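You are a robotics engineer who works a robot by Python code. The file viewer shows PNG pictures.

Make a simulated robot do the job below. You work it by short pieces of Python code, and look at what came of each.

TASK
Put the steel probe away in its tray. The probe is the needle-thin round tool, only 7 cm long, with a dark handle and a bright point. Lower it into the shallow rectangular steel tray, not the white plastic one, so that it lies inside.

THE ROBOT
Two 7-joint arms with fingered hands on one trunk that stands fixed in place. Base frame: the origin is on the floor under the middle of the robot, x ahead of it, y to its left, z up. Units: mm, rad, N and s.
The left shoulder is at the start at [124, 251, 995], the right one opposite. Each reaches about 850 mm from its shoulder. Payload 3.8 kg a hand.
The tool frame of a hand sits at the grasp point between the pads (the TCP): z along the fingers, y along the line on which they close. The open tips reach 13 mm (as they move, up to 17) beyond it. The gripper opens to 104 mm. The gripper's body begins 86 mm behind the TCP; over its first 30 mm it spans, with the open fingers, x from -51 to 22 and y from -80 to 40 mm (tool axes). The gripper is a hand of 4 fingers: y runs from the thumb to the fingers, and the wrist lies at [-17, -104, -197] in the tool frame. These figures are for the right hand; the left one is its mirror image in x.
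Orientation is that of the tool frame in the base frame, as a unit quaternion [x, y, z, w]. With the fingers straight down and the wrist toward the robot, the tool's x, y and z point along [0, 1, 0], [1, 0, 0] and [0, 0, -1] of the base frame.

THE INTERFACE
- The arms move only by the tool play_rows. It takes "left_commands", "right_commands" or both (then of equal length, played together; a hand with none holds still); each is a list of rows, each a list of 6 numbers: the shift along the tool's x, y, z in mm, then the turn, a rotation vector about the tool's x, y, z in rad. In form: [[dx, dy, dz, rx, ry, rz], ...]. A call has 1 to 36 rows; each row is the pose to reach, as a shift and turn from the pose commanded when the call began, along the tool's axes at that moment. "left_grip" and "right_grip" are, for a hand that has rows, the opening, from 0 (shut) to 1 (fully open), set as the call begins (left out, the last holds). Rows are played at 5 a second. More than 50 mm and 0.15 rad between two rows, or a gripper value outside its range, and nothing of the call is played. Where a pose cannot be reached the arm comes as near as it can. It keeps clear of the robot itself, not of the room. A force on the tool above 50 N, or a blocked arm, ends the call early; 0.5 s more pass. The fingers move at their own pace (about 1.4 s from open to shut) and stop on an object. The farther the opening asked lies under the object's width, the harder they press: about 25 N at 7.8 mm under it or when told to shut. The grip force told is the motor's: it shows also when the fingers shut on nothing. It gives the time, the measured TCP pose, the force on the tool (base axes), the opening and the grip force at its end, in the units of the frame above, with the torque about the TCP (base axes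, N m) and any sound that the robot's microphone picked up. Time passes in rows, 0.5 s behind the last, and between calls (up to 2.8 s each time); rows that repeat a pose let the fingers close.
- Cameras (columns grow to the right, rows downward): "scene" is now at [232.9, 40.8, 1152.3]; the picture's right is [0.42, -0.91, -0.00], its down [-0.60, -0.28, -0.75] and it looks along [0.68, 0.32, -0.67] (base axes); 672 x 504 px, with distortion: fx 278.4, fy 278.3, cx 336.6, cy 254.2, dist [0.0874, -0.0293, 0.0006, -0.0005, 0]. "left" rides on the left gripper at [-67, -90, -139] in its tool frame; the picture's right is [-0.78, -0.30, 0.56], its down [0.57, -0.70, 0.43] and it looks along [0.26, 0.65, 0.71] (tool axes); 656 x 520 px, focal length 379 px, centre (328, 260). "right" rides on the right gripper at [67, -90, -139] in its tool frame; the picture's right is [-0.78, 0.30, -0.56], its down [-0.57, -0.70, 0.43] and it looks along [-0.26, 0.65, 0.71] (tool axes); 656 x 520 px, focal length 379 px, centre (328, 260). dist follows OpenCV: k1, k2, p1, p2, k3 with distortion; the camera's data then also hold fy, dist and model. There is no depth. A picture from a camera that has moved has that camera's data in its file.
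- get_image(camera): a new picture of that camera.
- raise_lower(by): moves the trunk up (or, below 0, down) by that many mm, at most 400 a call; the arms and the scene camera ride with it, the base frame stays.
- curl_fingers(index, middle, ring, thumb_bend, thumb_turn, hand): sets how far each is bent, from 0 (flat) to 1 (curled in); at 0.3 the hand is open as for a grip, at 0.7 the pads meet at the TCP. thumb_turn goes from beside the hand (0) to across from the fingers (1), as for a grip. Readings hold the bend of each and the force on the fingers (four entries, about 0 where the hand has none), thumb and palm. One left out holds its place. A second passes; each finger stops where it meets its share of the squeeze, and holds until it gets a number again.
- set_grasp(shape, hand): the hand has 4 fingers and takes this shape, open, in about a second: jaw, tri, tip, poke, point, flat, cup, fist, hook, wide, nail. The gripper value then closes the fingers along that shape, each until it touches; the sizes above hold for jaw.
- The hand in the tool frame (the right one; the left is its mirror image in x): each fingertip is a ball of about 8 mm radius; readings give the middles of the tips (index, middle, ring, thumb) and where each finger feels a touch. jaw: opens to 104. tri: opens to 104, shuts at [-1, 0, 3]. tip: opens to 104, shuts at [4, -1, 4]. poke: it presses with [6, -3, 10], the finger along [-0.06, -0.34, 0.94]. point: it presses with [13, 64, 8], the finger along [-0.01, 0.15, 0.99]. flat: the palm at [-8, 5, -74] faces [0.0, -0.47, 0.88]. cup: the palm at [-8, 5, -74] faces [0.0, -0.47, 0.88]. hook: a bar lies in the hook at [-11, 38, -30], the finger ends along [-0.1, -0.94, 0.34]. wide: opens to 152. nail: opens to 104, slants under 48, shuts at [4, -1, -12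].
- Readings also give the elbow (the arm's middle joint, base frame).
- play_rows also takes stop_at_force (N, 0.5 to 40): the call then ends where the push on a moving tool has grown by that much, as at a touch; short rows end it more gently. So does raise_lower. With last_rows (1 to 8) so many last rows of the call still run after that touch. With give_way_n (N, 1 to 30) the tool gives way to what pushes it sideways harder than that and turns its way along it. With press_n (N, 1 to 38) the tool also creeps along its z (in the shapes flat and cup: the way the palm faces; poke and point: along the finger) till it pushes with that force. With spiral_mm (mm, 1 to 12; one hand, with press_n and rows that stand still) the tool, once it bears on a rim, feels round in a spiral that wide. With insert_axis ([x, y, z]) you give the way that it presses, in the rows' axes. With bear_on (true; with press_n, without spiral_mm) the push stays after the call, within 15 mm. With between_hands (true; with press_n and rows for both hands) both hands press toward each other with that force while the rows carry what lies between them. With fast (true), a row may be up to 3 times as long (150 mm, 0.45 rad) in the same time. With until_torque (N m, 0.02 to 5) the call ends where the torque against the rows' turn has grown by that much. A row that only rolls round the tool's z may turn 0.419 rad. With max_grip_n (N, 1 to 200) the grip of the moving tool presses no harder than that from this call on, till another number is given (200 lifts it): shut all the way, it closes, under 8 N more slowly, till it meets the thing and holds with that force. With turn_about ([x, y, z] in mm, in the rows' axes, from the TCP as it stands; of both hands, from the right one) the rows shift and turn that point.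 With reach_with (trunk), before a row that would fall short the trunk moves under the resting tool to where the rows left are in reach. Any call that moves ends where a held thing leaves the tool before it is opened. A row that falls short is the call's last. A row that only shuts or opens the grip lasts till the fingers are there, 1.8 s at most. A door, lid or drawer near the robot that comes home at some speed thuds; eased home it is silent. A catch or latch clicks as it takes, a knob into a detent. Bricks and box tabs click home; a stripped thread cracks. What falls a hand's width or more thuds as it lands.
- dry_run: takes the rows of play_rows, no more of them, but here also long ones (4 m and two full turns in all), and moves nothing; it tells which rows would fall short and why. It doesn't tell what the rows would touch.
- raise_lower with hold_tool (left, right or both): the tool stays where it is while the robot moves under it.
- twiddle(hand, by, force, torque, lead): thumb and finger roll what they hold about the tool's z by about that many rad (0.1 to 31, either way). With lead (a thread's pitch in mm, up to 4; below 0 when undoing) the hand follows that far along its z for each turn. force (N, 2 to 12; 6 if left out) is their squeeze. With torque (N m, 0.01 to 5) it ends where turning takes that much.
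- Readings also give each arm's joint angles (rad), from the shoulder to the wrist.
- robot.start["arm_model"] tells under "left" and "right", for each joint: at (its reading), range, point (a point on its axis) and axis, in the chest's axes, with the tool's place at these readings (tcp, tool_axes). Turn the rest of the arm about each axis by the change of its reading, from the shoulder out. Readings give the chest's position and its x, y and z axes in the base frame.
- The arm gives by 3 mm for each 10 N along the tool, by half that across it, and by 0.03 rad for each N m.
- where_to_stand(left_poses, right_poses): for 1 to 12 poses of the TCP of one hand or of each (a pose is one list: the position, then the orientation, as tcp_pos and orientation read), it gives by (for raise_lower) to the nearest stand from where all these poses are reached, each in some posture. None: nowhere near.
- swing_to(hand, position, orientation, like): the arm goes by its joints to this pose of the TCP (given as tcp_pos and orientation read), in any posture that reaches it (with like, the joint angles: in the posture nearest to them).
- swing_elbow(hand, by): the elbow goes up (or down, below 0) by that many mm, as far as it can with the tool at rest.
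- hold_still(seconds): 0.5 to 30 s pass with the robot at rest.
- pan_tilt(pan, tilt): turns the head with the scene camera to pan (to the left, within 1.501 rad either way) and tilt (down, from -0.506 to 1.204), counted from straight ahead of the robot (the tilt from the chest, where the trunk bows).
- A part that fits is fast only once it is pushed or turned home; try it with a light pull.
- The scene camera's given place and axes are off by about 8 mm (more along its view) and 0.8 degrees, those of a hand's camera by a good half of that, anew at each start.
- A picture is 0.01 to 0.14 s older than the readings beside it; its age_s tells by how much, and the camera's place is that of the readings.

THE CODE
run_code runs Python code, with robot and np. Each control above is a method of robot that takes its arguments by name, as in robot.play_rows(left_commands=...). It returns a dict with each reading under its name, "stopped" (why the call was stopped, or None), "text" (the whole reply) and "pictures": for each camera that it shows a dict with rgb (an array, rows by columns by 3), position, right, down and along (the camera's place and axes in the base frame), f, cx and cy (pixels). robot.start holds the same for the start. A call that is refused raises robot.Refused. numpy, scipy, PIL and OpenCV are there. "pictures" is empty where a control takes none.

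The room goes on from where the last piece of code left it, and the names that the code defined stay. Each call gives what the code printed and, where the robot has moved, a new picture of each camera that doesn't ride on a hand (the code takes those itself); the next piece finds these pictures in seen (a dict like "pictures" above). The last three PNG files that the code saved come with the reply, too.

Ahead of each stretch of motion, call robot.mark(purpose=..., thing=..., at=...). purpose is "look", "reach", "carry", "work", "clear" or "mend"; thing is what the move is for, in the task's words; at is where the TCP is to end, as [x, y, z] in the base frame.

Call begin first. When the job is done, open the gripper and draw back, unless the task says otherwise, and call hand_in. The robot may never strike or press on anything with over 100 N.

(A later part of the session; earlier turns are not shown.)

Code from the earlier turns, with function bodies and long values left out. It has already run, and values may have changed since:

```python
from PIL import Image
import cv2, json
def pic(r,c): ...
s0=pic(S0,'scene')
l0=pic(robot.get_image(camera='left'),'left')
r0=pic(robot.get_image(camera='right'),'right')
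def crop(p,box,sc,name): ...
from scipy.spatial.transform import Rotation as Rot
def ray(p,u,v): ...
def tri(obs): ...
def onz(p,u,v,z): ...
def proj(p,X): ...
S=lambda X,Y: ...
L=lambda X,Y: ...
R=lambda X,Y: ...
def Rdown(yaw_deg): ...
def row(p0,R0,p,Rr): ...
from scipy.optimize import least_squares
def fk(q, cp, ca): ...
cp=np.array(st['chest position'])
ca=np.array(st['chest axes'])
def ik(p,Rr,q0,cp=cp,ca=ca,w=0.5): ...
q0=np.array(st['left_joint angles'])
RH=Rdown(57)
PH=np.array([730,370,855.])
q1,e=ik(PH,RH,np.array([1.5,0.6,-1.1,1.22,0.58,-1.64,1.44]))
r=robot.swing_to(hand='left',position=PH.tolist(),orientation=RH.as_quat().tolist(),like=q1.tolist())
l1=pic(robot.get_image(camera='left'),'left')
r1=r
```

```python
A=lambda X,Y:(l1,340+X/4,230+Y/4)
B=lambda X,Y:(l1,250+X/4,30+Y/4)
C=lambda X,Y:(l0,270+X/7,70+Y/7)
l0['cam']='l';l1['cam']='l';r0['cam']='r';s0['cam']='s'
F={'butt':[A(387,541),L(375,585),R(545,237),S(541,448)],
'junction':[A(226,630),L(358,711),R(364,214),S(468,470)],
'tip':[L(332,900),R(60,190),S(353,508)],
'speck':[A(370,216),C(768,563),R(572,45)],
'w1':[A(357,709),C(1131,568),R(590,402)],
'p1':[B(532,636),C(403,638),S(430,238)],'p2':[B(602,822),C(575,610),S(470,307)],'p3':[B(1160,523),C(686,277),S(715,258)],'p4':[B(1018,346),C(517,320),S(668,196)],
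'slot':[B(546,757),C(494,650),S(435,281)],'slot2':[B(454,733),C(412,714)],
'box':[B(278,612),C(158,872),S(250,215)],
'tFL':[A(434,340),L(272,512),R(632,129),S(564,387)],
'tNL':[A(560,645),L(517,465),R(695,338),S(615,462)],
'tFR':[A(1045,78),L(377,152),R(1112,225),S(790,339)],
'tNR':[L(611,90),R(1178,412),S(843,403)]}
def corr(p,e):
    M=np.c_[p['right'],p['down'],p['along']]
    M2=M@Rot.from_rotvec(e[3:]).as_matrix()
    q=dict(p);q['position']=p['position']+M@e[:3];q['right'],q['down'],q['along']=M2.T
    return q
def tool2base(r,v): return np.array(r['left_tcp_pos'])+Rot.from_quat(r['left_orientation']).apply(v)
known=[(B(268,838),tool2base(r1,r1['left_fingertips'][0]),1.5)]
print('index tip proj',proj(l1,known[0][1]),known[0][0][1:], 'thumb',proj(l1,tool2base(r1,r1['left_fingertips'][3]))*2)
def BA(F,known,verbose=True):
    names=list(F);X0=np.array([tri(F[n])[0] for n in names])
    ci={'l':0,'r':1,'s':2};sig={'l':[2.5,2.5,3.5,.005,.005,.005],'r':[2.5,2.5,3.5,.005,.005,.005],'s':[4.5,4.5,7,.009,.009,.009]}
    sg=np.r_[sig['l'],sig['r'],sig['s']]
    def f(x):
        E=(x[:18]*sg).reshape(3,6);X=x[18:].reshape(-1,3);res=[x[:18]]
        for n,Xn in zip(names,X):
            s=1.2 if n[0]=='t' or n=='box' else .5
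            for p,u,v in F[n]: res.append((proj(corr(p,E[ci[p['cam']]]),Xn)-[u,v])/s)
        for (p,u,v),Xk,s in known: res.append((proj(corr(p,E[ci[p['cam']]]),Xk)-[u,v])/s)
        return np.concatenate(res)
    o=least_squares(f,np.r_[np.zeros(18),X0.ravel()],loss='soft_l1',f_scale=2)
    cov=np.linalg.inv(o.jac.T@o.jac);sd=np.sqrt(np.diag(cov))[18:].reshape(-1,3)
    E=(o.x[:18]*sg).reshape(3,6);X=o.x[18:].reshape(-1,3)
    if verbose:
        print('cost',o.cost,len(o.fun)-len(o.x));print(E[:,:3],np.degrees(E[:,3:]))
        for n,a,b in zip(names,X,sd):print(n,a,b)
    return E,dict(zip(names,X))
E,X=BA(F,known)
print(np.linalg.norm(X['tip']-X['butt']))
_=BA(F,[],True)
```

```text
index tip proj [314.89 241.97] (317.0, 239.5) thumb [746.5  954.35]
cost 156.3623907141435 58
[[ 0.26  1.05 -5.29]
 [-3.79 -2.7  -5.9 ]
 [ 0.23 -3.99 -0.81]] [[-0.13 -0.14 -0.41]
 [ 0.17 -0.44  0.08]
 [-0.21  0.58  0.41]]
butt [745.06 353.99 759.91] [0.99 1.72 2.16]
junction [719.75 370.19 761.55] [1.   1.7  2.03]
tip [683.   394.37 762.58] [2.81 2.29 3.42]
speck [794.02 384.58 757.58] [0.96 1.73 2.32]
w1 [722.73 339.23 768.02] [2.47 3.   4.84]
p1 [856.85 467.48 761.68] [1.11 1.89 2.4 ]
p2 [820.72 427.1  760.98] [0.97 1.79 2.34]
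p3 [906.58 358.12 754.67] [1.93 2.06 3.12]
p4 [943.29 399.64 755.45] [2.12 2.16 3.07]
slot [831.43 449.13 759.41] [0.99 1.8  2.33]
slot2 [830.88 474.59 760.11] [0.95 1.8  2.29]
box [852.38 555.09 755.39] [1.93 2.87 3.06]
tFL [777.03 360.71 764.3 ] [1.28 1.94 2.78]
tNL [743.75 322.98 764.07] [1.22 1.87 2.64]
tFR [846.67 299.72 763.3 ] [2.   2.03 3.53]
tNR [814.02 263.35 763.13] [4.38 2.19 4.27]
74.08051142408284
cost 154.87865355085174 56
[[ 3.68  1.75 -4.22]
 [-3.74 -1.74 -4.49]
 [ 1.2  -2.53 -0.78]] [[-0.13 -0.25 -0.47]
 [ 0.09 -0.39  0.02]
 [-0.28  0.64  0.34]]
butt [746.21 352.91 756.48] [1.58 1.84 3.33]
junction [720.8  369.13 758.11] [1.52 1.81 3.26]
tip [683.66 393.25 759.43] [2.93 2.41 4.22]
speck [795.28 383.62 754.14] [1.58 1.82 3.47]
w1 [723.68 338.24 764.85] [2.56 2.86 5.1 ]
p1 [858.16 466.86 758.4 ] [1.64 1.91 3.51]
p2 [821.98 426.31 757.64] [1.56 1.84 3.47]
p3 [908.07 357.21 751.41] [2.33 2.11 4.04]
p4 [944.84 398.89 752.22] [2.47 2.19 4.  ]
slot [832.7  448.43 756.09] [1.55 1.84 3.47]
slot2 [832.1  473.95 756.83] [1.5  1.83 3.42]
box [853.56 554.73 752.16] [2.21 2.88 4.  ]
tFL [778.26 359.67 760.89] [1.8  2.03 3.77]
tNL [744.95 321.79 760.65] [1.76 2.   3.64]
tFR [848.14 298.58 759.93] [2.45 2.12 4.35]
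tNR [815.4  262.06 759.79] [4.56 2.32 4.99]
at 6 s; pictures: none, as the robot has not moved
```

```python
ci={'l':0,'r':1,'s':2}
for n in F:
    print(n,[(p['cam'],(proj(corr(p,E[ci[p['cam']]]),X[n])-[u,v]).round(1).tolist()) for p,u,v in F[n]])
# rectified top views on the table plane
def top(p,z,x0=660,x1=900,y0=230,y1=480,sc=4):
    xs=np.arange(x1,x0,-1/sc);ys=np.arange(y1,y0,-1/sc)
    Yg,Xg=np.meshgrid(ys,xs);Q=np.stack([Xg,Yg,np.full_like(Xg,z)],-1)-p['position']
    zz=Q@p['along'];x=Q@p['right']/zz;y=Q@p['down']/zz
    if 'dist' in p:
        k1,k2,p1,p2,k3=p['dist'];r2=x*x+y*y;s=1+k1*r2+k2*r2*r2
        x,y=x*s+2*p1*x*y+p2*(r2+2*x*x),y*s+p1*(r2+2*y*y)+2*p2*x*y
    return cv2.remap(p['rgb'],(p['cx']+p['f']*x-.5).astype('f4'),(p['cy']+p['f']*y-.5).astype('f4'),cv2.INTER_CUBIC)
Image.fromarray(top(corr(l0,E[0]),757)).save('a.png');Image.fromarray(top(corr(l1,E[0]),757)).save('b.png');Image.fromarray(top(corr(r0,E[1]),757)).save('c.png')
```

```text
butt [('l', [-0.3, -0.2]), ('l', [0.8, 0.2]), ('r', [0.3, 0.1]), ('s', [-0.1, -0.2])]
junction [('l', [-0.3, -0.3]), ('l', [0.7, -0.2]), ('r', [0.1, 0.5]), ('s', [-0.4, -0.2])]
tip [('l', [0.4, 0.5]), ('r', [0.4, -0.1]), ('s', [-0.5, -0.6])]
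speck [('l', [-0.1, 0.0]), ('l', [-0.1, 0.1]), ('r', [0.3, 0.1])]
w1 [('l', [6.5, 0.6]), ('l', [-11.0, 0.2]), ('r', [-6.7, -13.8])]
p1 [('l', [0.1, 0.1]), ('l', [-0.4, -0.3]), ('s', [-0.1, 0.4])]
p2 [('l', [0.1, 0.1]), ('l', [0.0, 0.2]), ('s', [0.0, -0.5])]
p3 [('l', [-0.2, -0.2]), ('l', [0.7, 0.2]), ('s', [0.5, -0.0])]
p4 [('l', [-0.0, 0.0]), ('l', [-0.1, -0.2]), ('s', [0.0, 0.4])]
slot [('l', [-0.1, 0.0]), ('l', [-0.2, -0.1]), ('s', [0.2, 0.3])]
slot2 [('l', [0.0, 0.0]), ('l', [-0.1, -0.0])]
box [('l', [-0.0, -0.1]), ('l', [0.1, -0.1]), ('s', [-0.3, 0.2])]
tFL [('l', [-0.5, -0.3]), ('l', [0.2, -0.4]), ('r', [0.2, 0.7]), ('s', [0.2, 0.2])]
tNL [('l', [-0.2, 0.1]), ('l', [-0.1, 0.4]), ('r', [0.6, 0.2]), ('s', [-0.1, -0.4])]
tFR [('l', [-0.5, -0.4]), ('l', [1.0, -0.6]), ('r', [0.1, 0.9]), ('s', [0.0, -0.2])]
tNR [('l', [0.2, 0.3]), ('r', [0.0, -0.2]), ('s', [0.3, -0.3])]
at 6 s; pictures: a.png, b.png, c.png
```

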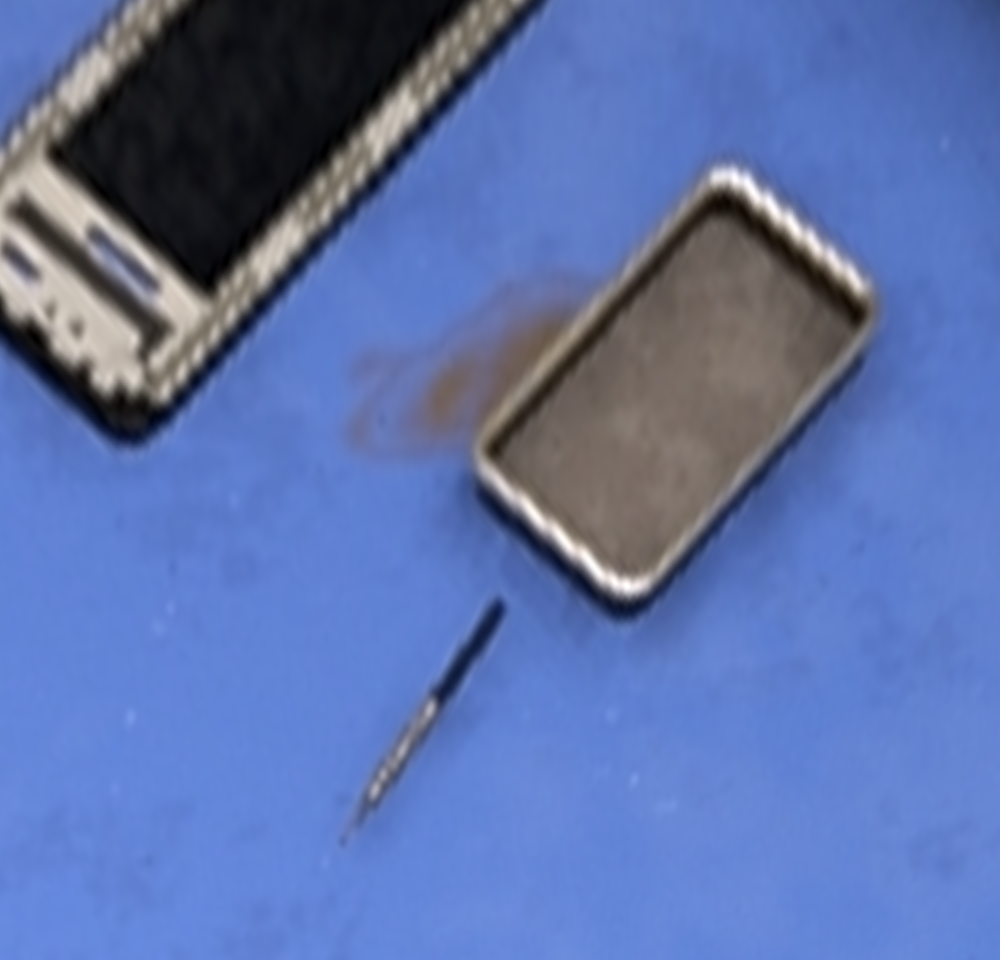

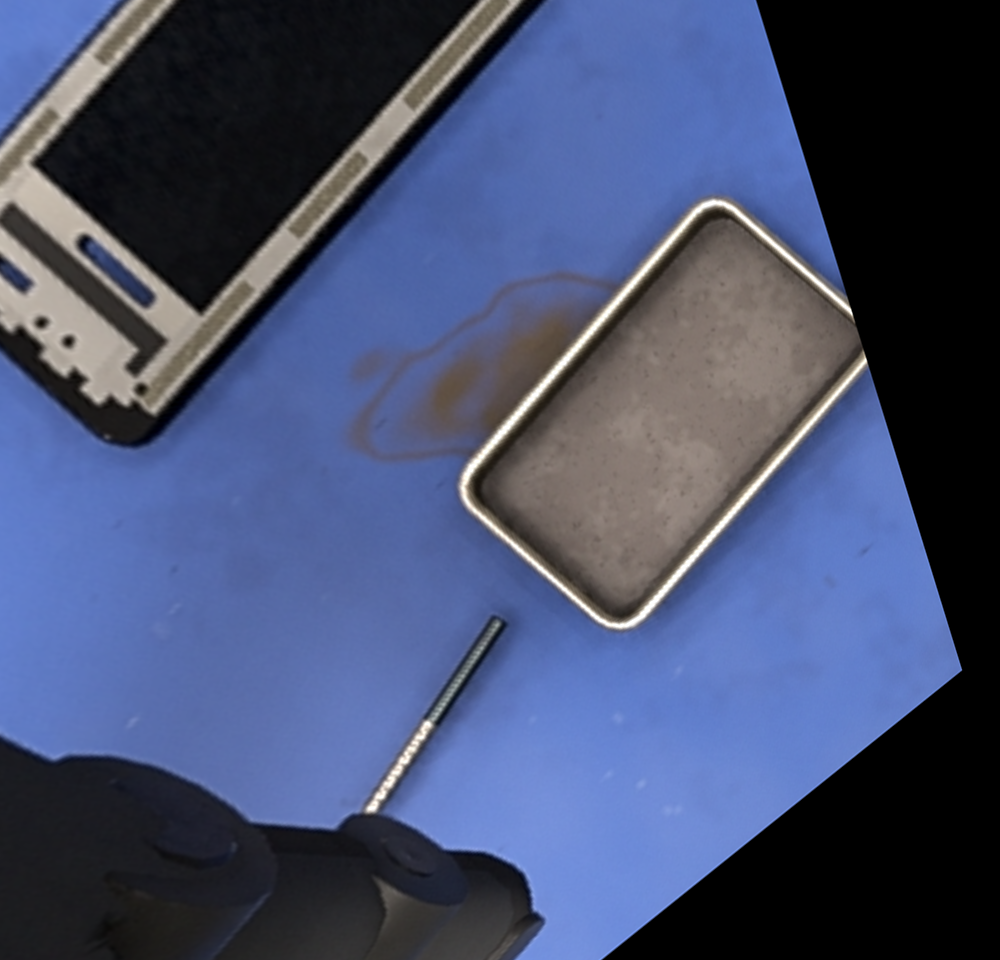

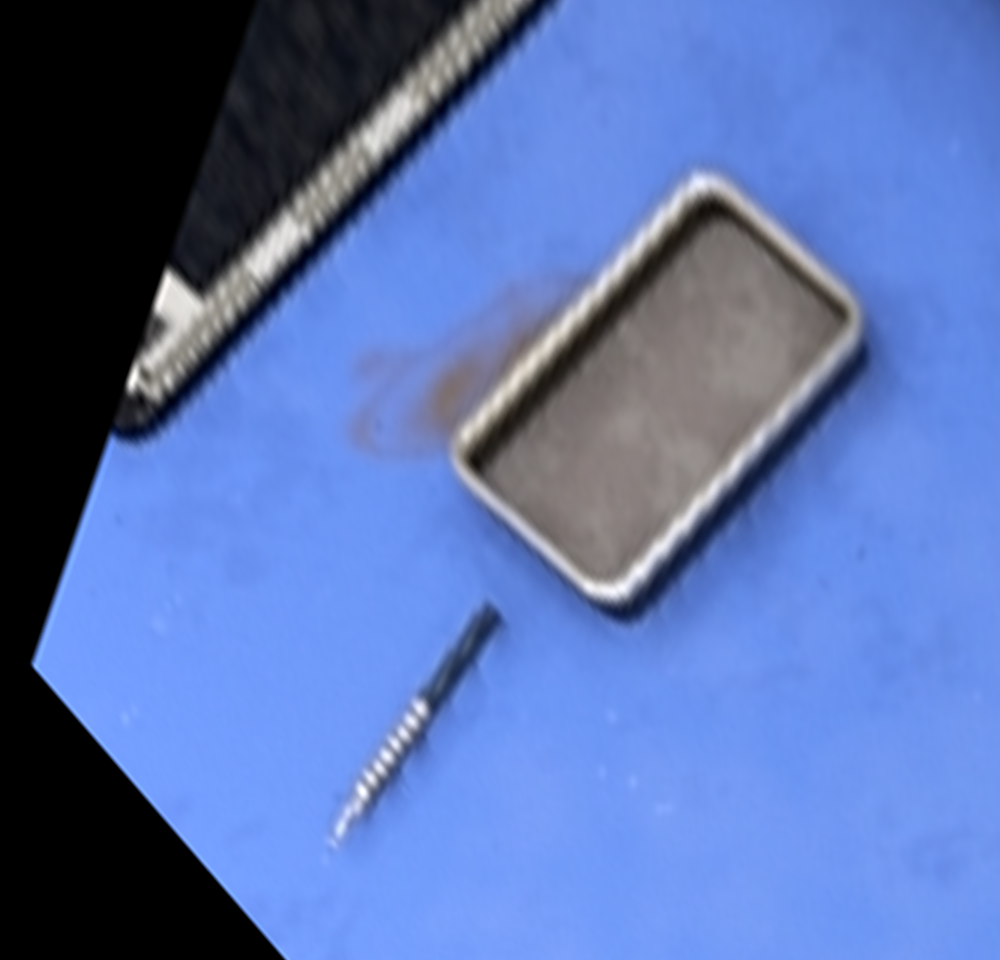

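```python
E0=E.copy()
def T(p,c,r_):
    u,v=proj(corr(p,E0[ci[p['cam']]]),[900-r_/4,480-c/4,757]);return (p,u,v)
del F['w1']
F['w2']=[T(l0,613,713),T(l1,618,718),T(r0,613,716)]
F['w3']=[T(l0,634,779),T(l1,641,785),T(r0,633,781)]
F['w4']=[T(l0,130,716),T(l1,133,721),T(r0,129,715)]
F['w5']=[T(l0,170,607),T(l1,175,609)]
E,X=BA(F,known)
E2,X2=BA(F,[])
d=X['tip']-X['butt'];print('len',np.linalg.norm(d),'axis',np.degrees(np.arctan2(d[1],d[0])))
ps=[([724,368,800],57),([724,368,752],57),([724,368,790],57),([798,310,790],49),([798,310,755],49),([780,310,860],49)]
P=np.array(r1['left_tcp_pos']);Rc=Rot.from_quat(r1['left_orientation'])
print(robot.dry_run(left_commands=[row(P,Rc,p,Rdown(y)) for p,y in ps])['text'])
```

```text
cost 15.229537851444242 65
[[ 0.19  1.73 -3.33]
 [-3.14 -2.48 -4.28]
 [-0.55 -4.76  1.26]] [[ 0.11 -0.16 -0.21]
 [ 0.36 -0.48  0.04]
 [-0.14  0.61  0.46]]
butt [745.14 354.28 761.52] [0.91 1.49 1.94]
junction [720.2  370.48 762.9 ] [0.89 1.46 1.82]
tip [683.25 393.97 763.77] [2.72 2.15 3.21]
speck [793.49 384.24 759.61] [0.92 1.53 2.06]
p1 [855.92 465.96 763.9 ] [1.04 1.68 2.16]
p2 [820.02 426.13 763.17] [0.93 1.59 2.11]
p3 [903.5  357.2  758.05] [1.64 1.8  2.73]
p4 [939.89 397.93 758.79] [1.78 1.88 2.68]
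slot [830.75 447.93 761.59] [0.94 1.61 2.1 ]
slot2 [830.39 473.17 762.2 ] [0.92 1.61 2.07]
box [852.22 553.23 757.37] [1.89 2.74 2.89]
tFL [776.63 360.66 766.22] [1.23 1.74 2.55]
tNL [743.72 323.6  765.64] [1.15 1.63 2.45]
tFR [844.56 300.05 766.13] [1.84 1.76 3.22]
tNR [812.71 263.16 765.26] [4.2  1.99 3.95]
w2 [720.8  326.49 758.76] [0.98 1.49 1.91]
w3 [704.24 320.99 758.86] [1.02 1.48 1.86]
w4 [720.57 446.56 758.88] [0.79 1.43 1.74]
w5 [748.25 436.43 758.23] [0.8  1.45 1.87]
cost 14.119383290301082 63
[[ 2.88  1.82 -2.7 ]
 [-2.69 -1.67 -3.59]
 [ 0.3  -3.73  1.28]] [[ 0.1  -0.28 -0.26]
 [ 0.32 -0.44 -0.  ]
 [-0.17  0.65  0.4 ]]
butt [746.28 353.51 759.13] [1.41 1.57 3.07]
junction [721.25 369.72 760.52] [1.35 1.54 3.  ]
tip [683.95 393.15 761.63] [2.83 2.22 3.96]
speck [794.71 383.58 757.26] [1.42 1.58 3.18]
p1 [857.14 465.59 761.69] [1.45 1.7  3.2 ]
p2 [821.22 425.62 760.9 ] [1.4  1.63 3.18]
p3 [904.89 356.62 755.81] [2.   1.84 3.6 ]
p4 [941.3  397.48 756.59] [2.09 1.91 3.57]
slot [831.94 447.49 759.34] [1.39 1.63 3.17]
slot2 [831.54 472.79 760.  ] [1.34 1.63 3.14]
box [853.29 553.06 755.24] [2.09 2.75 3.75]
tFL [777.85 359.93 763.86] [1.66 1.8  3.49]
tNL [744.91 322.75 763.25] [1.61 1.72 3.4 ]
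tFR [845.98 299.25 763.78] [2.22 1.84 4.  ]
tNR [814.25 262.22 762.79] [4.43 2.09 4.66]
w2 [721.93 325.62 756.31] [1.46 1.59 3.06]
w3 [705.34 320.09 756.4 ] [1.47 1.59 3.03]
w4 [721.5  445.97 756.57] [1.19 1.48 2.99]
w5 [749.26 435.86 755.93] [1.23 1.49 3.04]
len 73.55359251680323 axis 147.32434997719355
every row is in reach
left fingertips at the last pose, as now bent (base frame): [[828.0, 346.0, 857.0], [771.0, 315.0, 906.0], [754.0, 325.0, 914.0], [742.0, 265.0, 859.0]]
at 6 s; pictures: scene
```

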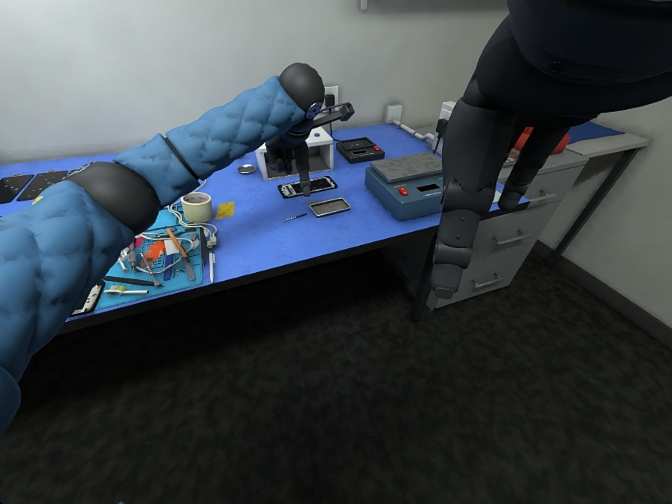

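```python
cmd={'p':PH.copy(),'R':RH}
def go(way,grip=None,**kw):
    # way: list of (pos,Rot) rows in base frame
    rows=[row(cmd['p'],cmd['R'],p,Rr) for p,Rr in way]
    a=dict(left_commands=[[float(x) for x in r_] for r_ in rows],**kw)
    if grip is not None:a['left_grip']=grip
    r=robot.play_rows(**a)
    cmd['p']=np.array(way[-1][0],float);cmd['R']=way[-1][1]
    return r
def line(p,Rr,n,p0=None,R0=None):
    p0=cmd['p'] if p0 is None else p0;R0=cmd['R'] if R0 is None else R0
    out=[]
    for i in range(1,n+1):
        s=i/n;s=s*s*(3-2*s)*.6+.4*s
        out.append((p0+s*(np.array(p,float)-p0),R0*Rot.from_rotvec(s*(R0.inv()*Rr).as_rotvec())))
    return out
def show(r):
    for k in ['time','stopped','left_tcp_pos','left_orientation','left_force','left_moment','left_opening','left_gripper_force','left_finger forces','left_fingertips','left_joint angles','chest position']:print(k,r.get(k))
RG=Rdown(57.3)
PG=np.array([717.8,373.2,782.])
robot.mark(purpose='reach',thing='steel probe',at=PG.tolist())
r2=go(line(PG,RG,8),grip=0.145)
print(r2['text'][:900])
l2=pic(robot.get_image(camera='left'),'left');l2['cam']='l'
crop(l2,(0,0,656,520),2,'a.png');crop(l2,(250,260,470,430),6,'b.png')
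```

```text
time: 7.7
left_tcp_pos: [716.6, 372.8, 781.2]
left_orientation: [0.284, 0.959, -0.002, 0.001]
left_force: [0.4, 0.6, 0.3]
left_moment: [0.0, 0.07, 0.02]
left_opening: 14.8
left_gripper_force: 0.0
left_shape: nail
left_bend: [0.74, 0.93, 0.95, 0.5, 1.0]
left_finger forces: [0.0, 0.1, 0.0, 0.0, 0.0, 0.0]
left_fingertips: [[-8.7, 10.8, -12.9], [10.8, -4.1, -45.6], [30.3, -6.9, -54.4], [-0.8, -16.2, -13.7]]
left_joint angles: [1.573, 0.695, -1.138, 1.365, 0.648, -1.735, 1.475]
left_elbow: [382.1, 434.6, 931.8]
right_tcp_pos: [430.8, 27.1, 1026.0]
right_orientation: [0.707, 0.707, -0.002, 0.001]
right_force: [0.0, -0.1, 0.0]
right_moment: [-0.03, 0.0, 0.0]
right_opening: 103.5
right_gripper_force: 0.0
right_shape: jaw
right_bend: [0.3, 0.3, 0.3, 0.3, 0.98]
right_finger forces: [0.1, 0.1, 0.0, 0.0, 0.0, 0.0]
right_fingertips: [[12.4, 59.5, 4.0], [-11.1, 60.0, 3.7], [-34.9, 59.8, 0.3], [-0.2, -
at 8 s; pictures: scene, a.png, b.png
```

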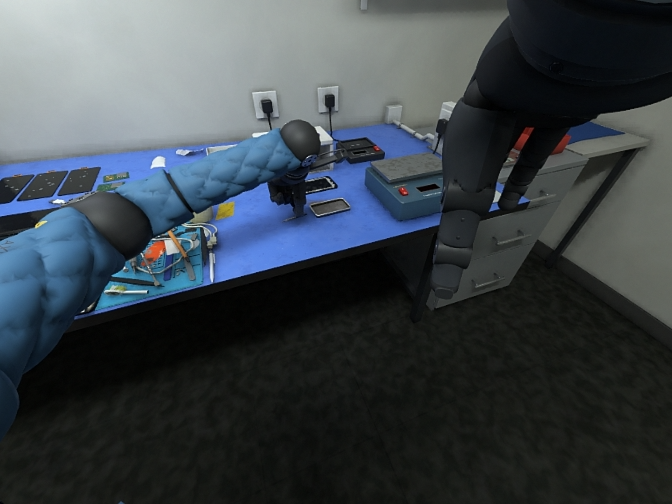

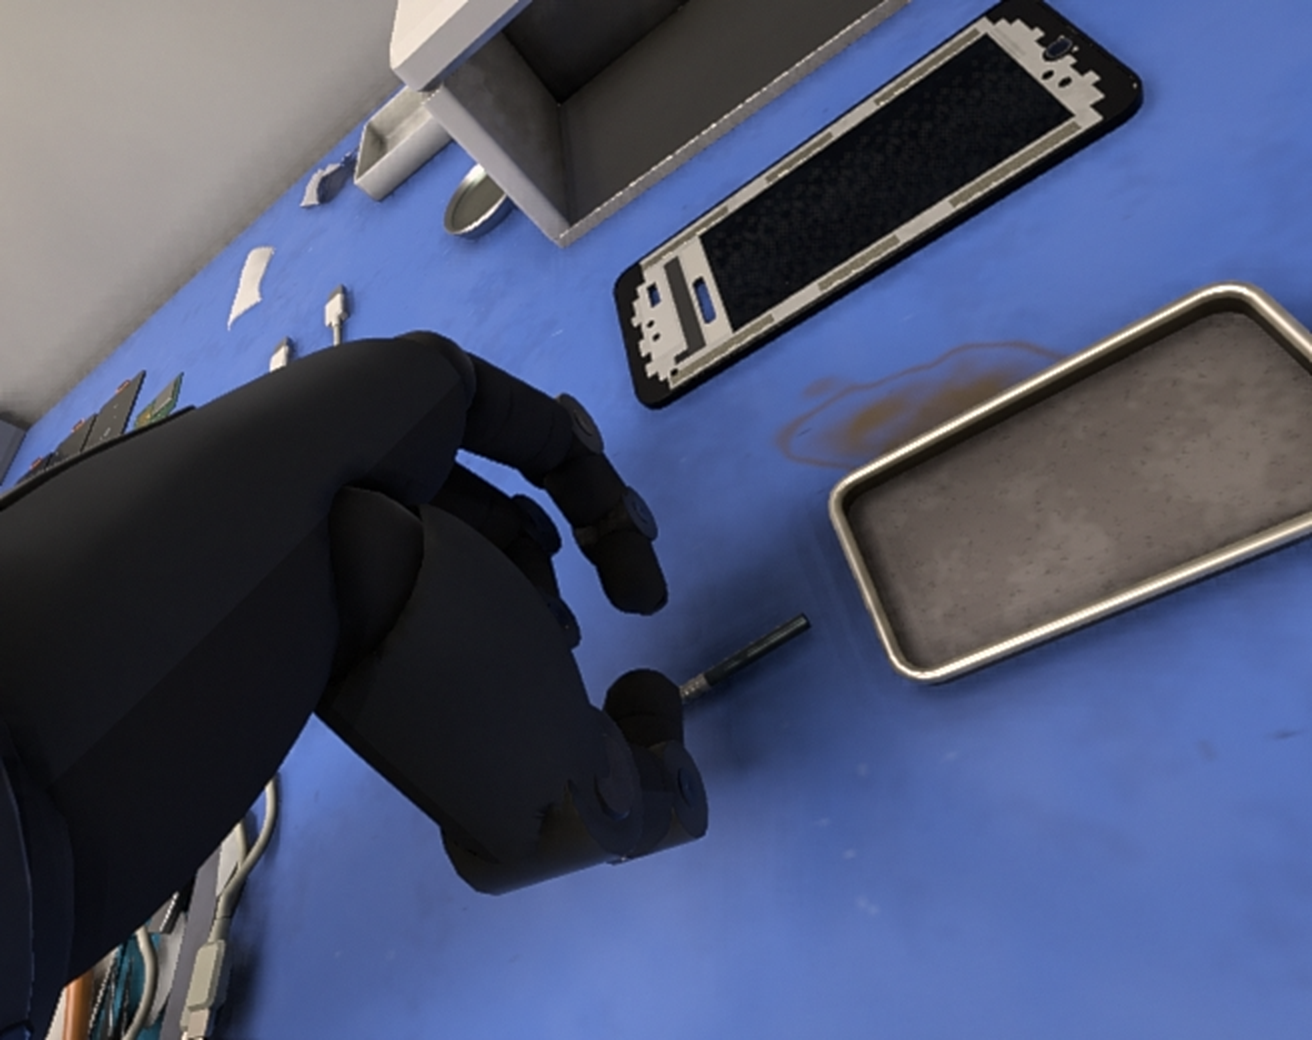

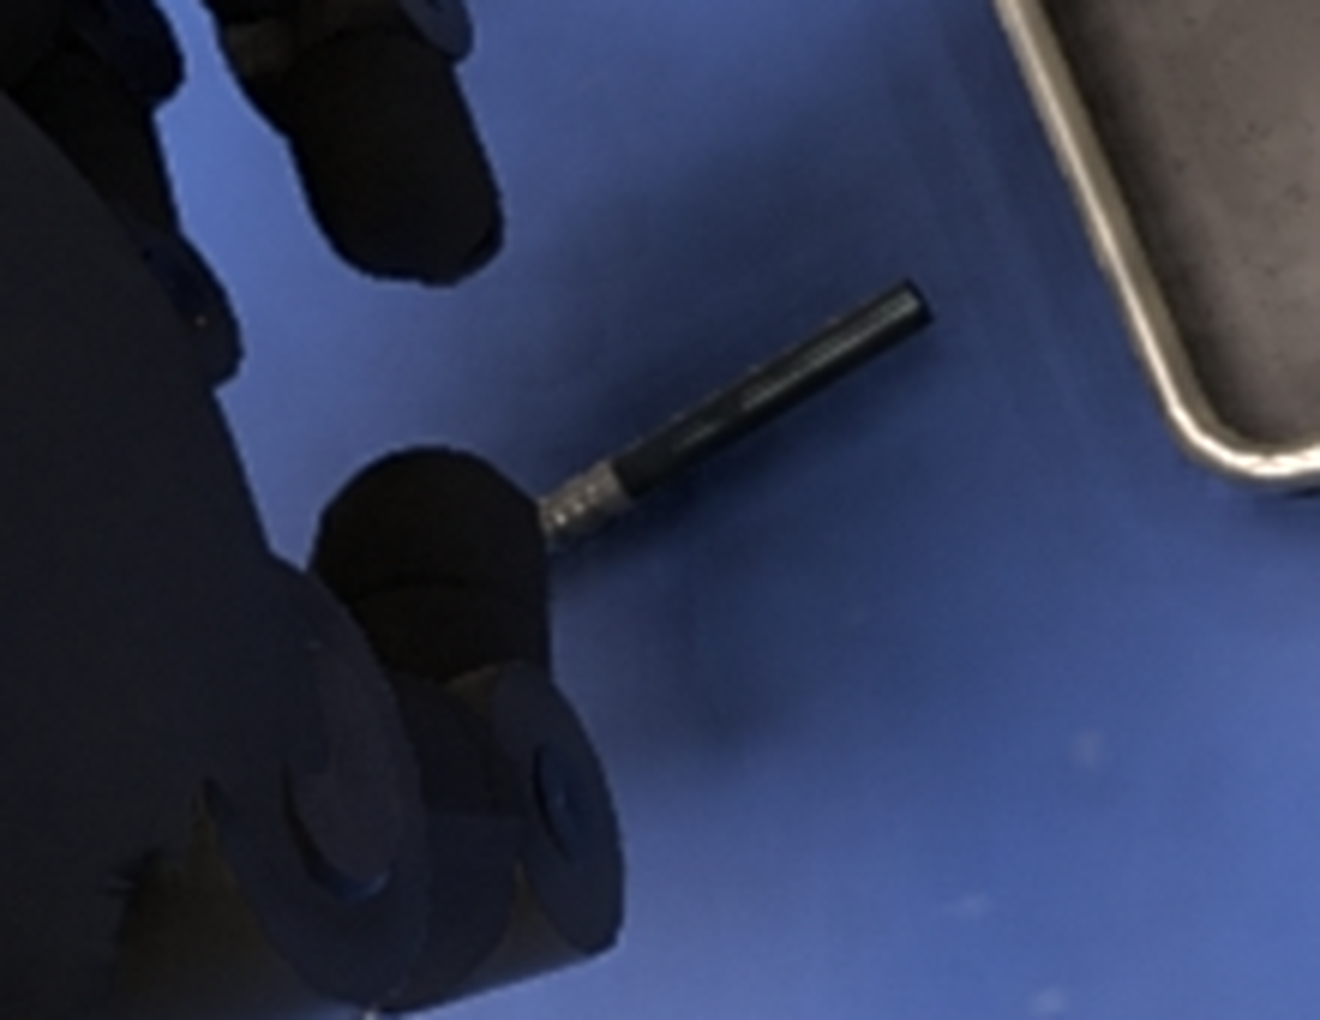

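```python
D=lambda X,Y:(l2,250+X/6,260+Y/6)
D2=lambda X,Y:(l2,X/2,Y/2)
F['butt'].append(D(920,299));F['junction'].append(D(622,478))
F['w2'].append(D(1087,748));F['w3'].append(D2(850,854))
F['speck'].append(D2(814,430))
F['p1'].append(D2(699,237));F['p2'].append(D2(735,331));F['p3'].append(D2(1073,115));F['p4'].append(D2(988,34))
F['slot'].append(D2(705,300));F['slot2'].append(D2(654,294));F['box'].append(D2(563,247))
ft=r2['left_fingertips']
for i in (0,3):
    Xk=tool2base(r2,ft[i]);print('tip',Xk,'raw',(proj(l2,Xk)-[250,260])*6,'corr',(proj(corr(l2,E[0]),Xk)-[250,260])*6,'r px',8*378.6/((Xk-l2['position'])@l2['along'])*6)
E3,X3=BA(F,known[:1])
known2=known+[(D(430,562),tool2base(r2,ft[3]),2.),(D(405,182),tool2base(r2,ft[0]),2.)]
E,X=BA(F,known2)
for n in F:
    print(n,[(p['cam'],(proj(corr(p,E[ci[p['cam']]]),X[n])-[u,v]).round(1).tolist()) for p,u,v in F[n]])
Rr=Rot.from_quat(r2['left_orientation'])
for XX in (X3,X):
    print([ (n,Rr.inv().apply(XX[n]-r2['left_tcp_pos']).round(1)) for n in ('butt','junction','tip')])
Image.fromarray(top(corr(l2,E[0]),X['junction'][2],x0=690,x1=790,y0=320,y1=420,sc=10)).save('a.png')
```

```text
tip [729.77 377.18 794.09] raw [423.81 216.35] corr [427.93 193.83] r px 106.54121514882937
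tip [708.44 358.84 794.96] raw [439.43 578.53] corr [441.74 545.92] r px 117.55591704654466
cost 55.45551010250205 89
[[ 2.26 -1.09 -3.6 ]
 [-3.31 -0.95 -6.85]
 [-2.32 -3.56 -1.24]] [[-0.44 -0.6   0.87]
 [-0.14 -0.92  0.44]
 [-0.46  0.48  1.14]]
butt [743.69 356.92 757.02] [1.04 1.29 1.74]
junction [718.57 373.39 759.24] [0.99 1.24 1.71]
tip [681.48 396.98 760.51] [2.82 2.09 3.29]
speck [794.31 386.89 752.97] [1.08 1.35 1.88]
p1 [856.18 468.64 758.8 ] [1.11 1.5  1.91]
p2 [820.21 428.98 757.85] [1.03 1.44 1.89]
p3 [905.51 358.84 750.57] [1.41 1.63 2.03]
p4 [942.34 399.63 751.24] [1.46 1.7  2.05]
slot [831.16 450.77 756.68] [1.   1.41 1.87]
slot2 [830.72 476.   757.95] [0.96 1.43 1.87]
box [852.49 555.95 754.26] [1.57 2.62 2.5 ]
tFL [776.42 363.24 760.67] [1.36 1.57 2.39]
tNL [742.56 325.73 760.16] [1.29 1.45 2.26]
tFR [845.94 301.17 758.12] [1.87 1.63 3.02]
tNR [812.86 265.05 757.56] [4.37 1.89 3.8 ]
w2 [718.63 328.93 754.34] [1.1  1.3  1.74]
w3 [701.77 323.28 754.63] [1.11 1.3  1.73]
w4 [719.44 449.89 756.12] [0.88 1.19 1.75]
w5 [747.53 439.53 755.14] [0.91 1.23 1.83]
cost 57.45389102943023 93
[[ 2.98 -0.39 -3.09]
 [-3.43 -0.61 -6.47]
 [-2.26 -3.02 -1.29]] [[-0.41 -0.59  0.88]
 [-0.18 -0.93  0.42]
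 [-0.49  0.5   1.15]]
butt [743.6  356.66 755.9 ] [0.62 1.12 1.43]
junction [718.47 373.15 758.11] [0.58 1.09 1.39]
tip [681.37 396.77 759.39] [2.76 2.01 3.16]
speck [794.27 386.64 751.81] [0.75 1.19 1.6 ]
p1 [856.19 468.4  757.7 ] [0.92 1.34 1.64]
p2 [820.18 428.73 756.73] [0.77 1.29 1.62]
p3 [905.49 358.52 749.47] [1.17 1.38 1.78]
p4 [942.35 399.31 750.16] [1.27 1.44 1.81]
slot [831.15 450.53 755.56] [0.75 1.26 1.59]
slot2 [830.72 475.77 756.85] [0.74 1.28 1.6 ]
box [852.54 555.76 753.16] [1.5  2.55 2.31]
tFL [776.35 362.98 759.53] [1.08 1.42 2.18]
tNL [742.47 325.46 759.04] [0.93 1.29 2.03]
tFR [845.87 300.85 757.01] [1.63 1.42 2.87]
tNR [812.79 264.73 756.44] [4.21 1.72 3.65]
w2 [718.52 328.66 753.21] [0.64 1.13 1.42]
w3 [701.65 323.01 753.51] [0.65 1.13 1.42]
w4 [719.38 449.71 754.95] [0.6  1.08 1.44]
w5 [747.48 439.33 753.99] [0.63 1.11 1.54]
butt [('l', [-0.5, 0.4]), ('l', [0.2, 0.1]), ('r', [-0.1, -0.4]), ('s', [-0.4, -0.2]), ('l', [0.7, -0.2])]
junction [('l', [-0.2, 0.1]), ('l', [-0.1, -0.3]), ('r', [-0.4, -0.3]), ('s', [-0.7, -0.4]), ('l', [0.6, 0.1])]
tip [('l', [0.5, 0.6]), ('r', [0.5, -0.3]), ('s', [-0.6, -0.4])]
speck [('l', [1.3, -0.1]), ('l', [-0.4, 0.4]), ('r', [0.8, 0.5]), ('l', [-2.0, 0.0])]
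p1 [('l', [-0.2, 1.1]), ('l', [-0.2, 0.2]), ('s', [-0.0, 0.5]), ('l', [0.2, -1.0])]
p2 [('l', [0.1, 0.8]), ('l', [-0.1, 0.5]), ('s', [0.0, -0.4]), ('l', [0.1, -0.6])]
p3 [('l', [-0.4, -0.4]), ('l', [0.4, -0.2]), ('s', [0.6, -0.0]), ('l', [0.1, 0.2])]
p4 [('l', [-0.0, -0.2]), ('l', [0.0, -0.3]), ('s', [0.2, 0.5]), ('l', [-0.1, 0.1])]
slot [('l', [-0.1, 0.5]), ('l', [-0.3, 0.1]), ('s', [0.3, 0.3]), ('l', [0.1, -0.4])]
slot2 [('l', [-0.1, 0.5]), ('l', [-0.1, 0.2]), ('l', [0.1, -0.4])]
box [('l', [-0.5, 0.2]), ('l', [0.6, 0.3]), ('s', [-0.1, -0.1]), ('l', [0.3, -0.4])]
tFL [('l', [-0.3, -0.1]), ('l', [-0.4, -0.4]), ('r', [0.1, 0.6]), ('s', [0.1, 0.2])]
tNL [('l', [0.1, 0.2]), ('l', [-0.7, 0.3]), ('r', [0.2, 0.1]), ('s', [-0.2, -0.3])]
tFR [('l', [-0.6, -0.3]), ('l', [0.5, -1.0]), ('r', [0.1, 1.3]), ('s', [0.1, 0.0])]
tNR [('l', [-0.3, -0.3]), ('r', [-0.3, 0.2]), ('s', [0.3, 0.1])]
w2 [('l', [0.3, -0.3]), ('l', [-0.9, 0.1]), ('r', [-0.3, -0.1]), ('l', [0.6, -0.1])]
w3 [('l', [0.8, -0.6]), ('l', [-0.8, -0.1]), ('r', [-0.1, 0.4]), ('l', [0.3, -0.1])]
w4 [('l', [0.0, 0.2]), ('l', [0.2, 0.2]), ('r', [0.1, -0.4])]
w5 [('l', [0.0, 0.0]), ('l', [-0.0, -0.0])]
[('butt', array([-31.3,   1.5,  24.3])), ('junction', array([-1.3,  1.6, 22. ])), ('tip', array([42.7,  1.2, 20.6]))]
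[('butt', array([-31.4,   1.2,  25.4])), ('junction', array([-1.3,  1.4, 23.1])), ('tip', array([42.7,  1. , 21.7]))]
at 8 s; pictures: a.png
```

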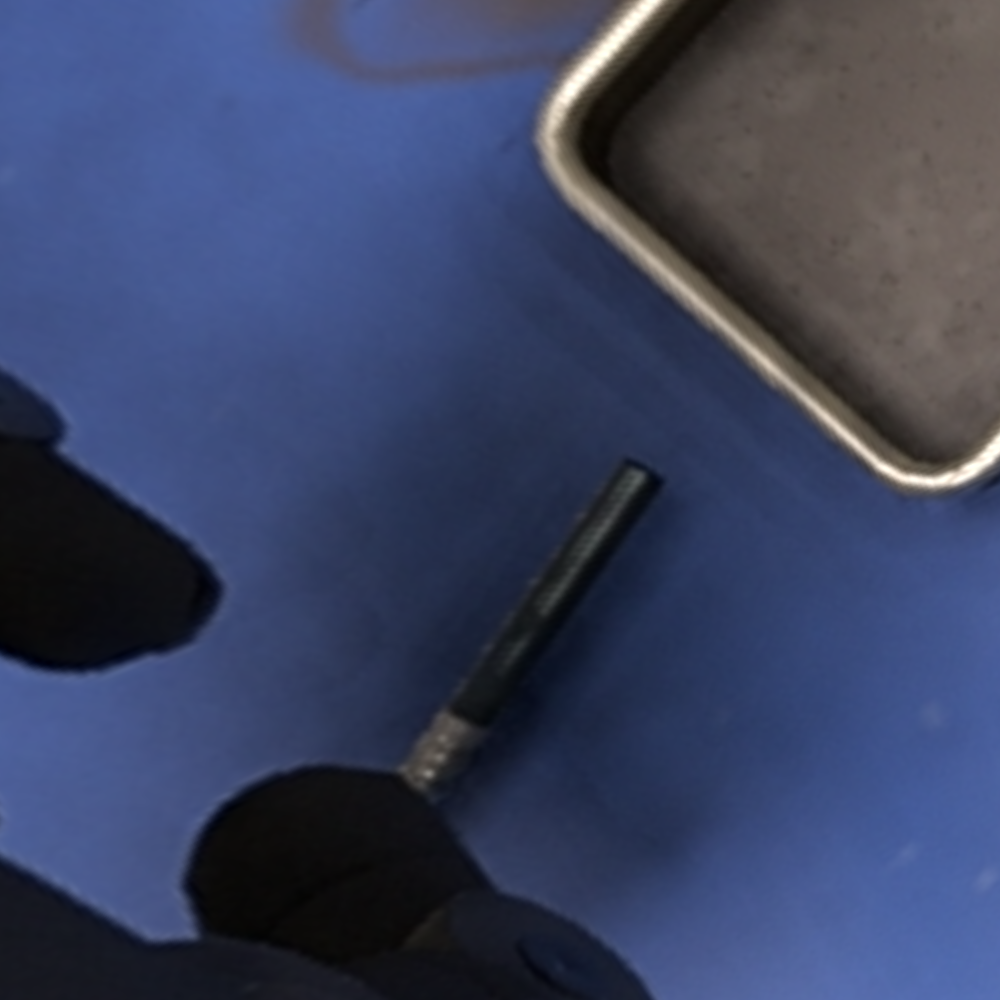

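```python
def BA2(F,known,pics,groups):
    names=list(F);X0=np.array([tri(F[n])[0] for n in names])
    sg=np.r_[[2.5,2.5,3.5,.005,.005,.005]*2,[4.5,4.5,7,.009,.009,.009]]
    sp=np.array([.6,.6,.6,.002,.002,.002]);n0=18+6*len(pics)
    def cams(x):
        E=(x[:18]*sg).reshape(3,6);N=x[18:n0].reshape(-1,6)*sp
        return E,{id(p):corr(p,E[ci[p['cam']]]+N[i]) for i,p in enumerate(pics)}
    def f(x):
        E,Cc=cams(x);X=dict(zip(names,x[n0:].reshape(-1,3)));res=[x[:n0]]
        for n in names:
            s=1.2 if n[0]=='t' or n in('box','speck') else .5
            for p,u,v in F[n]: res.append((proj(Cc[id(p)],X[n])-[u,v])/s)
        for (p,u,v),Xk,s in known: res.append((proj(Cc[id(p)],Xk)-[u,v])/s)
        for g,s in groups:
            z=np.array([X[n][2]-o for n,o in g]);res.append((z-z.mean())/s)
        return np.concatenate(res)
    o=least_squares(f,np.r_[np.zeros(n0),X0.ravel()],loss='soft_l1',f_scale=2)
    sd=np.sqrt(np.diag(np.linalg.inv(o.jac.T@o.jac)))[n0:].reshape(-1,3)
    E,Cc=cams(o.x);X=dict(zip(names,o.x[n0:].reshape(-1,3)))
    print('cost',o.cost,len(o.fun)-len(o.x));print(E[:,:3],np.degrees(E[:,3:]));print(o.x[18:n0].reshape(-1,6))
    for n,b in zip(names,sd):print(n,X[n],b)
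    return E,X,Cc
groups=[([('w2',0),('w3',0),('w4',0),('w5',0),('speck',0),('box',0),('butt',2.2),('junction',2.2)],.4),([(n,0) for n in('p1','p2','p3','p4')],.3),([(n,0) for n in('tFL','tNL','tFR','tNR')],.5)]
E,X,Cc=BA2(F,known2,[l0,l1,l2,r0,s0],groups)
print([ (n,Rr.inv().apply(X[n]-r2['left_tcp_pos']).round(1)) for n in ('butt','junction','tip')])
```

```text
cost 36.980801034239306 109
[[ 0.84  1.5  -5.57]
 [-2.2  -2.22 -3.96]
 [-0.7  -3.43 -1.1 ]] [[ 0.13 -0.14 -0.3 ]
 [ 0.32 -0.39 -0.  ]
 [-0.02  0.74  0.17]]
[[ 0.07  0.12 -0.19  0.47  0.25  0.3 ]
 [-0.59  1.    0.61 -1.2  -0.6   0.41]
 [ 0.61 -0.97 -0.64  0.8   0.14 -1.28]
 [-0.19 -0.2  -0.17  0.4  -0.46 -0.01]
 [-0.02 -0.1  -0.01 -0.01  0.26  0.07]]
butt [744.08 352.5  762.84] [0.64 1.44 1.75]
junction [719.45 369.06 763.31] [0.62 1.44 1.73]
tip [682.33 391.97 765.03] [2.69 2.18 3.2 ]
speck [793.14 381.66 760.51] [0.87 1.61 1.76]
p1 [855.08 465.4  763.65] [1.02 1.77 2.03]
p2 [819.04 424.74 763.52] [0.82 1.67 2.02]
p3 [899.32 353.92 763.26] [1.22 1.64 2.04]
p4 [935.79 394.28 763.35] [1.39 1.71 2.05]
slot [829.42 445.87 762.95] [0.9  1.68 1.98]
slot2 [828.97 471.02 763.72] [0.91 1.71 1.96]
box [849.64 549.59 760.51] [1.34 2.07 1.76]
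tFL [775.67 358.84 767.53] [1.02 1.67 2.17]
tNL [742.78 321.68 767.47] [0.93 1.57 2.17]
tFR [843.54 298.43 767.54] [1.29 1.63 2.21]
tNR [810.79 261.26 767.52] [2.4  1.88 2.22]
w2 [719.9  324.67 760.5 ] [0.67 1.42 1.74]
w3 [703.56 319.07 760.43] [0.7  1.42 1.73]
w4 [719.49 444.33 760.47] [0.68 1.53 1.71]
w5 [747.05 433.96 760.4 ] [0.7  1.51 1.73]
[('butt', array([-34. ,  -2. ,  18.5])), ('junction', array([-4.4, -1.5, 17.9])), ('tip', array([39.2, -2.5, 16.1]))]
at 8 s; pictures: none, as the robot has not moved
```

```python
PG2=PG+RG.apply([2.5,1.7,0]);PG2[2]=761.
robot.mark(purpose='reach',thing='steel probe',at=PG2.tolist())
r3=go(line(PG2,RG,5),stop_at_force=3)
show(r3)
l3=pic(robot.get_image(camera='left'),'left');l3['cam']='l'
crop(l3,(0,0,656,520),2,'a.png');crop(l3,(250,230,470,400),6,'b.png')
```

```text
time 9.2
stopped None
left_tcp_pos [715.8, 375.6, 759.8]
left_orientation [0.284, 0.959, -0.002, 0.001]
left_force [0.0, 0.6, -0.3]
left_moment [-0.01, 0.01, 0.01]
left_opening 14.1
left_gripper_force 0.1
left_finger forces [0.0, 0.0, 0.0, 0.0, 0.2, 0.1]
left_fingertips [[-7.1, 14.8, -11.9], [10.8, -4.1, -45.6], [30.3, -6.9, -54.4], [-0.1, -16.0, -12.9]]
left_joint angles [1.532, 0.7, -1.141, 1.365, 0.63, -1.7, 1.492]
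chest position [110.4, 0.1, 998.5]
at 9 s; pictures: scene, a.png, b.png
```

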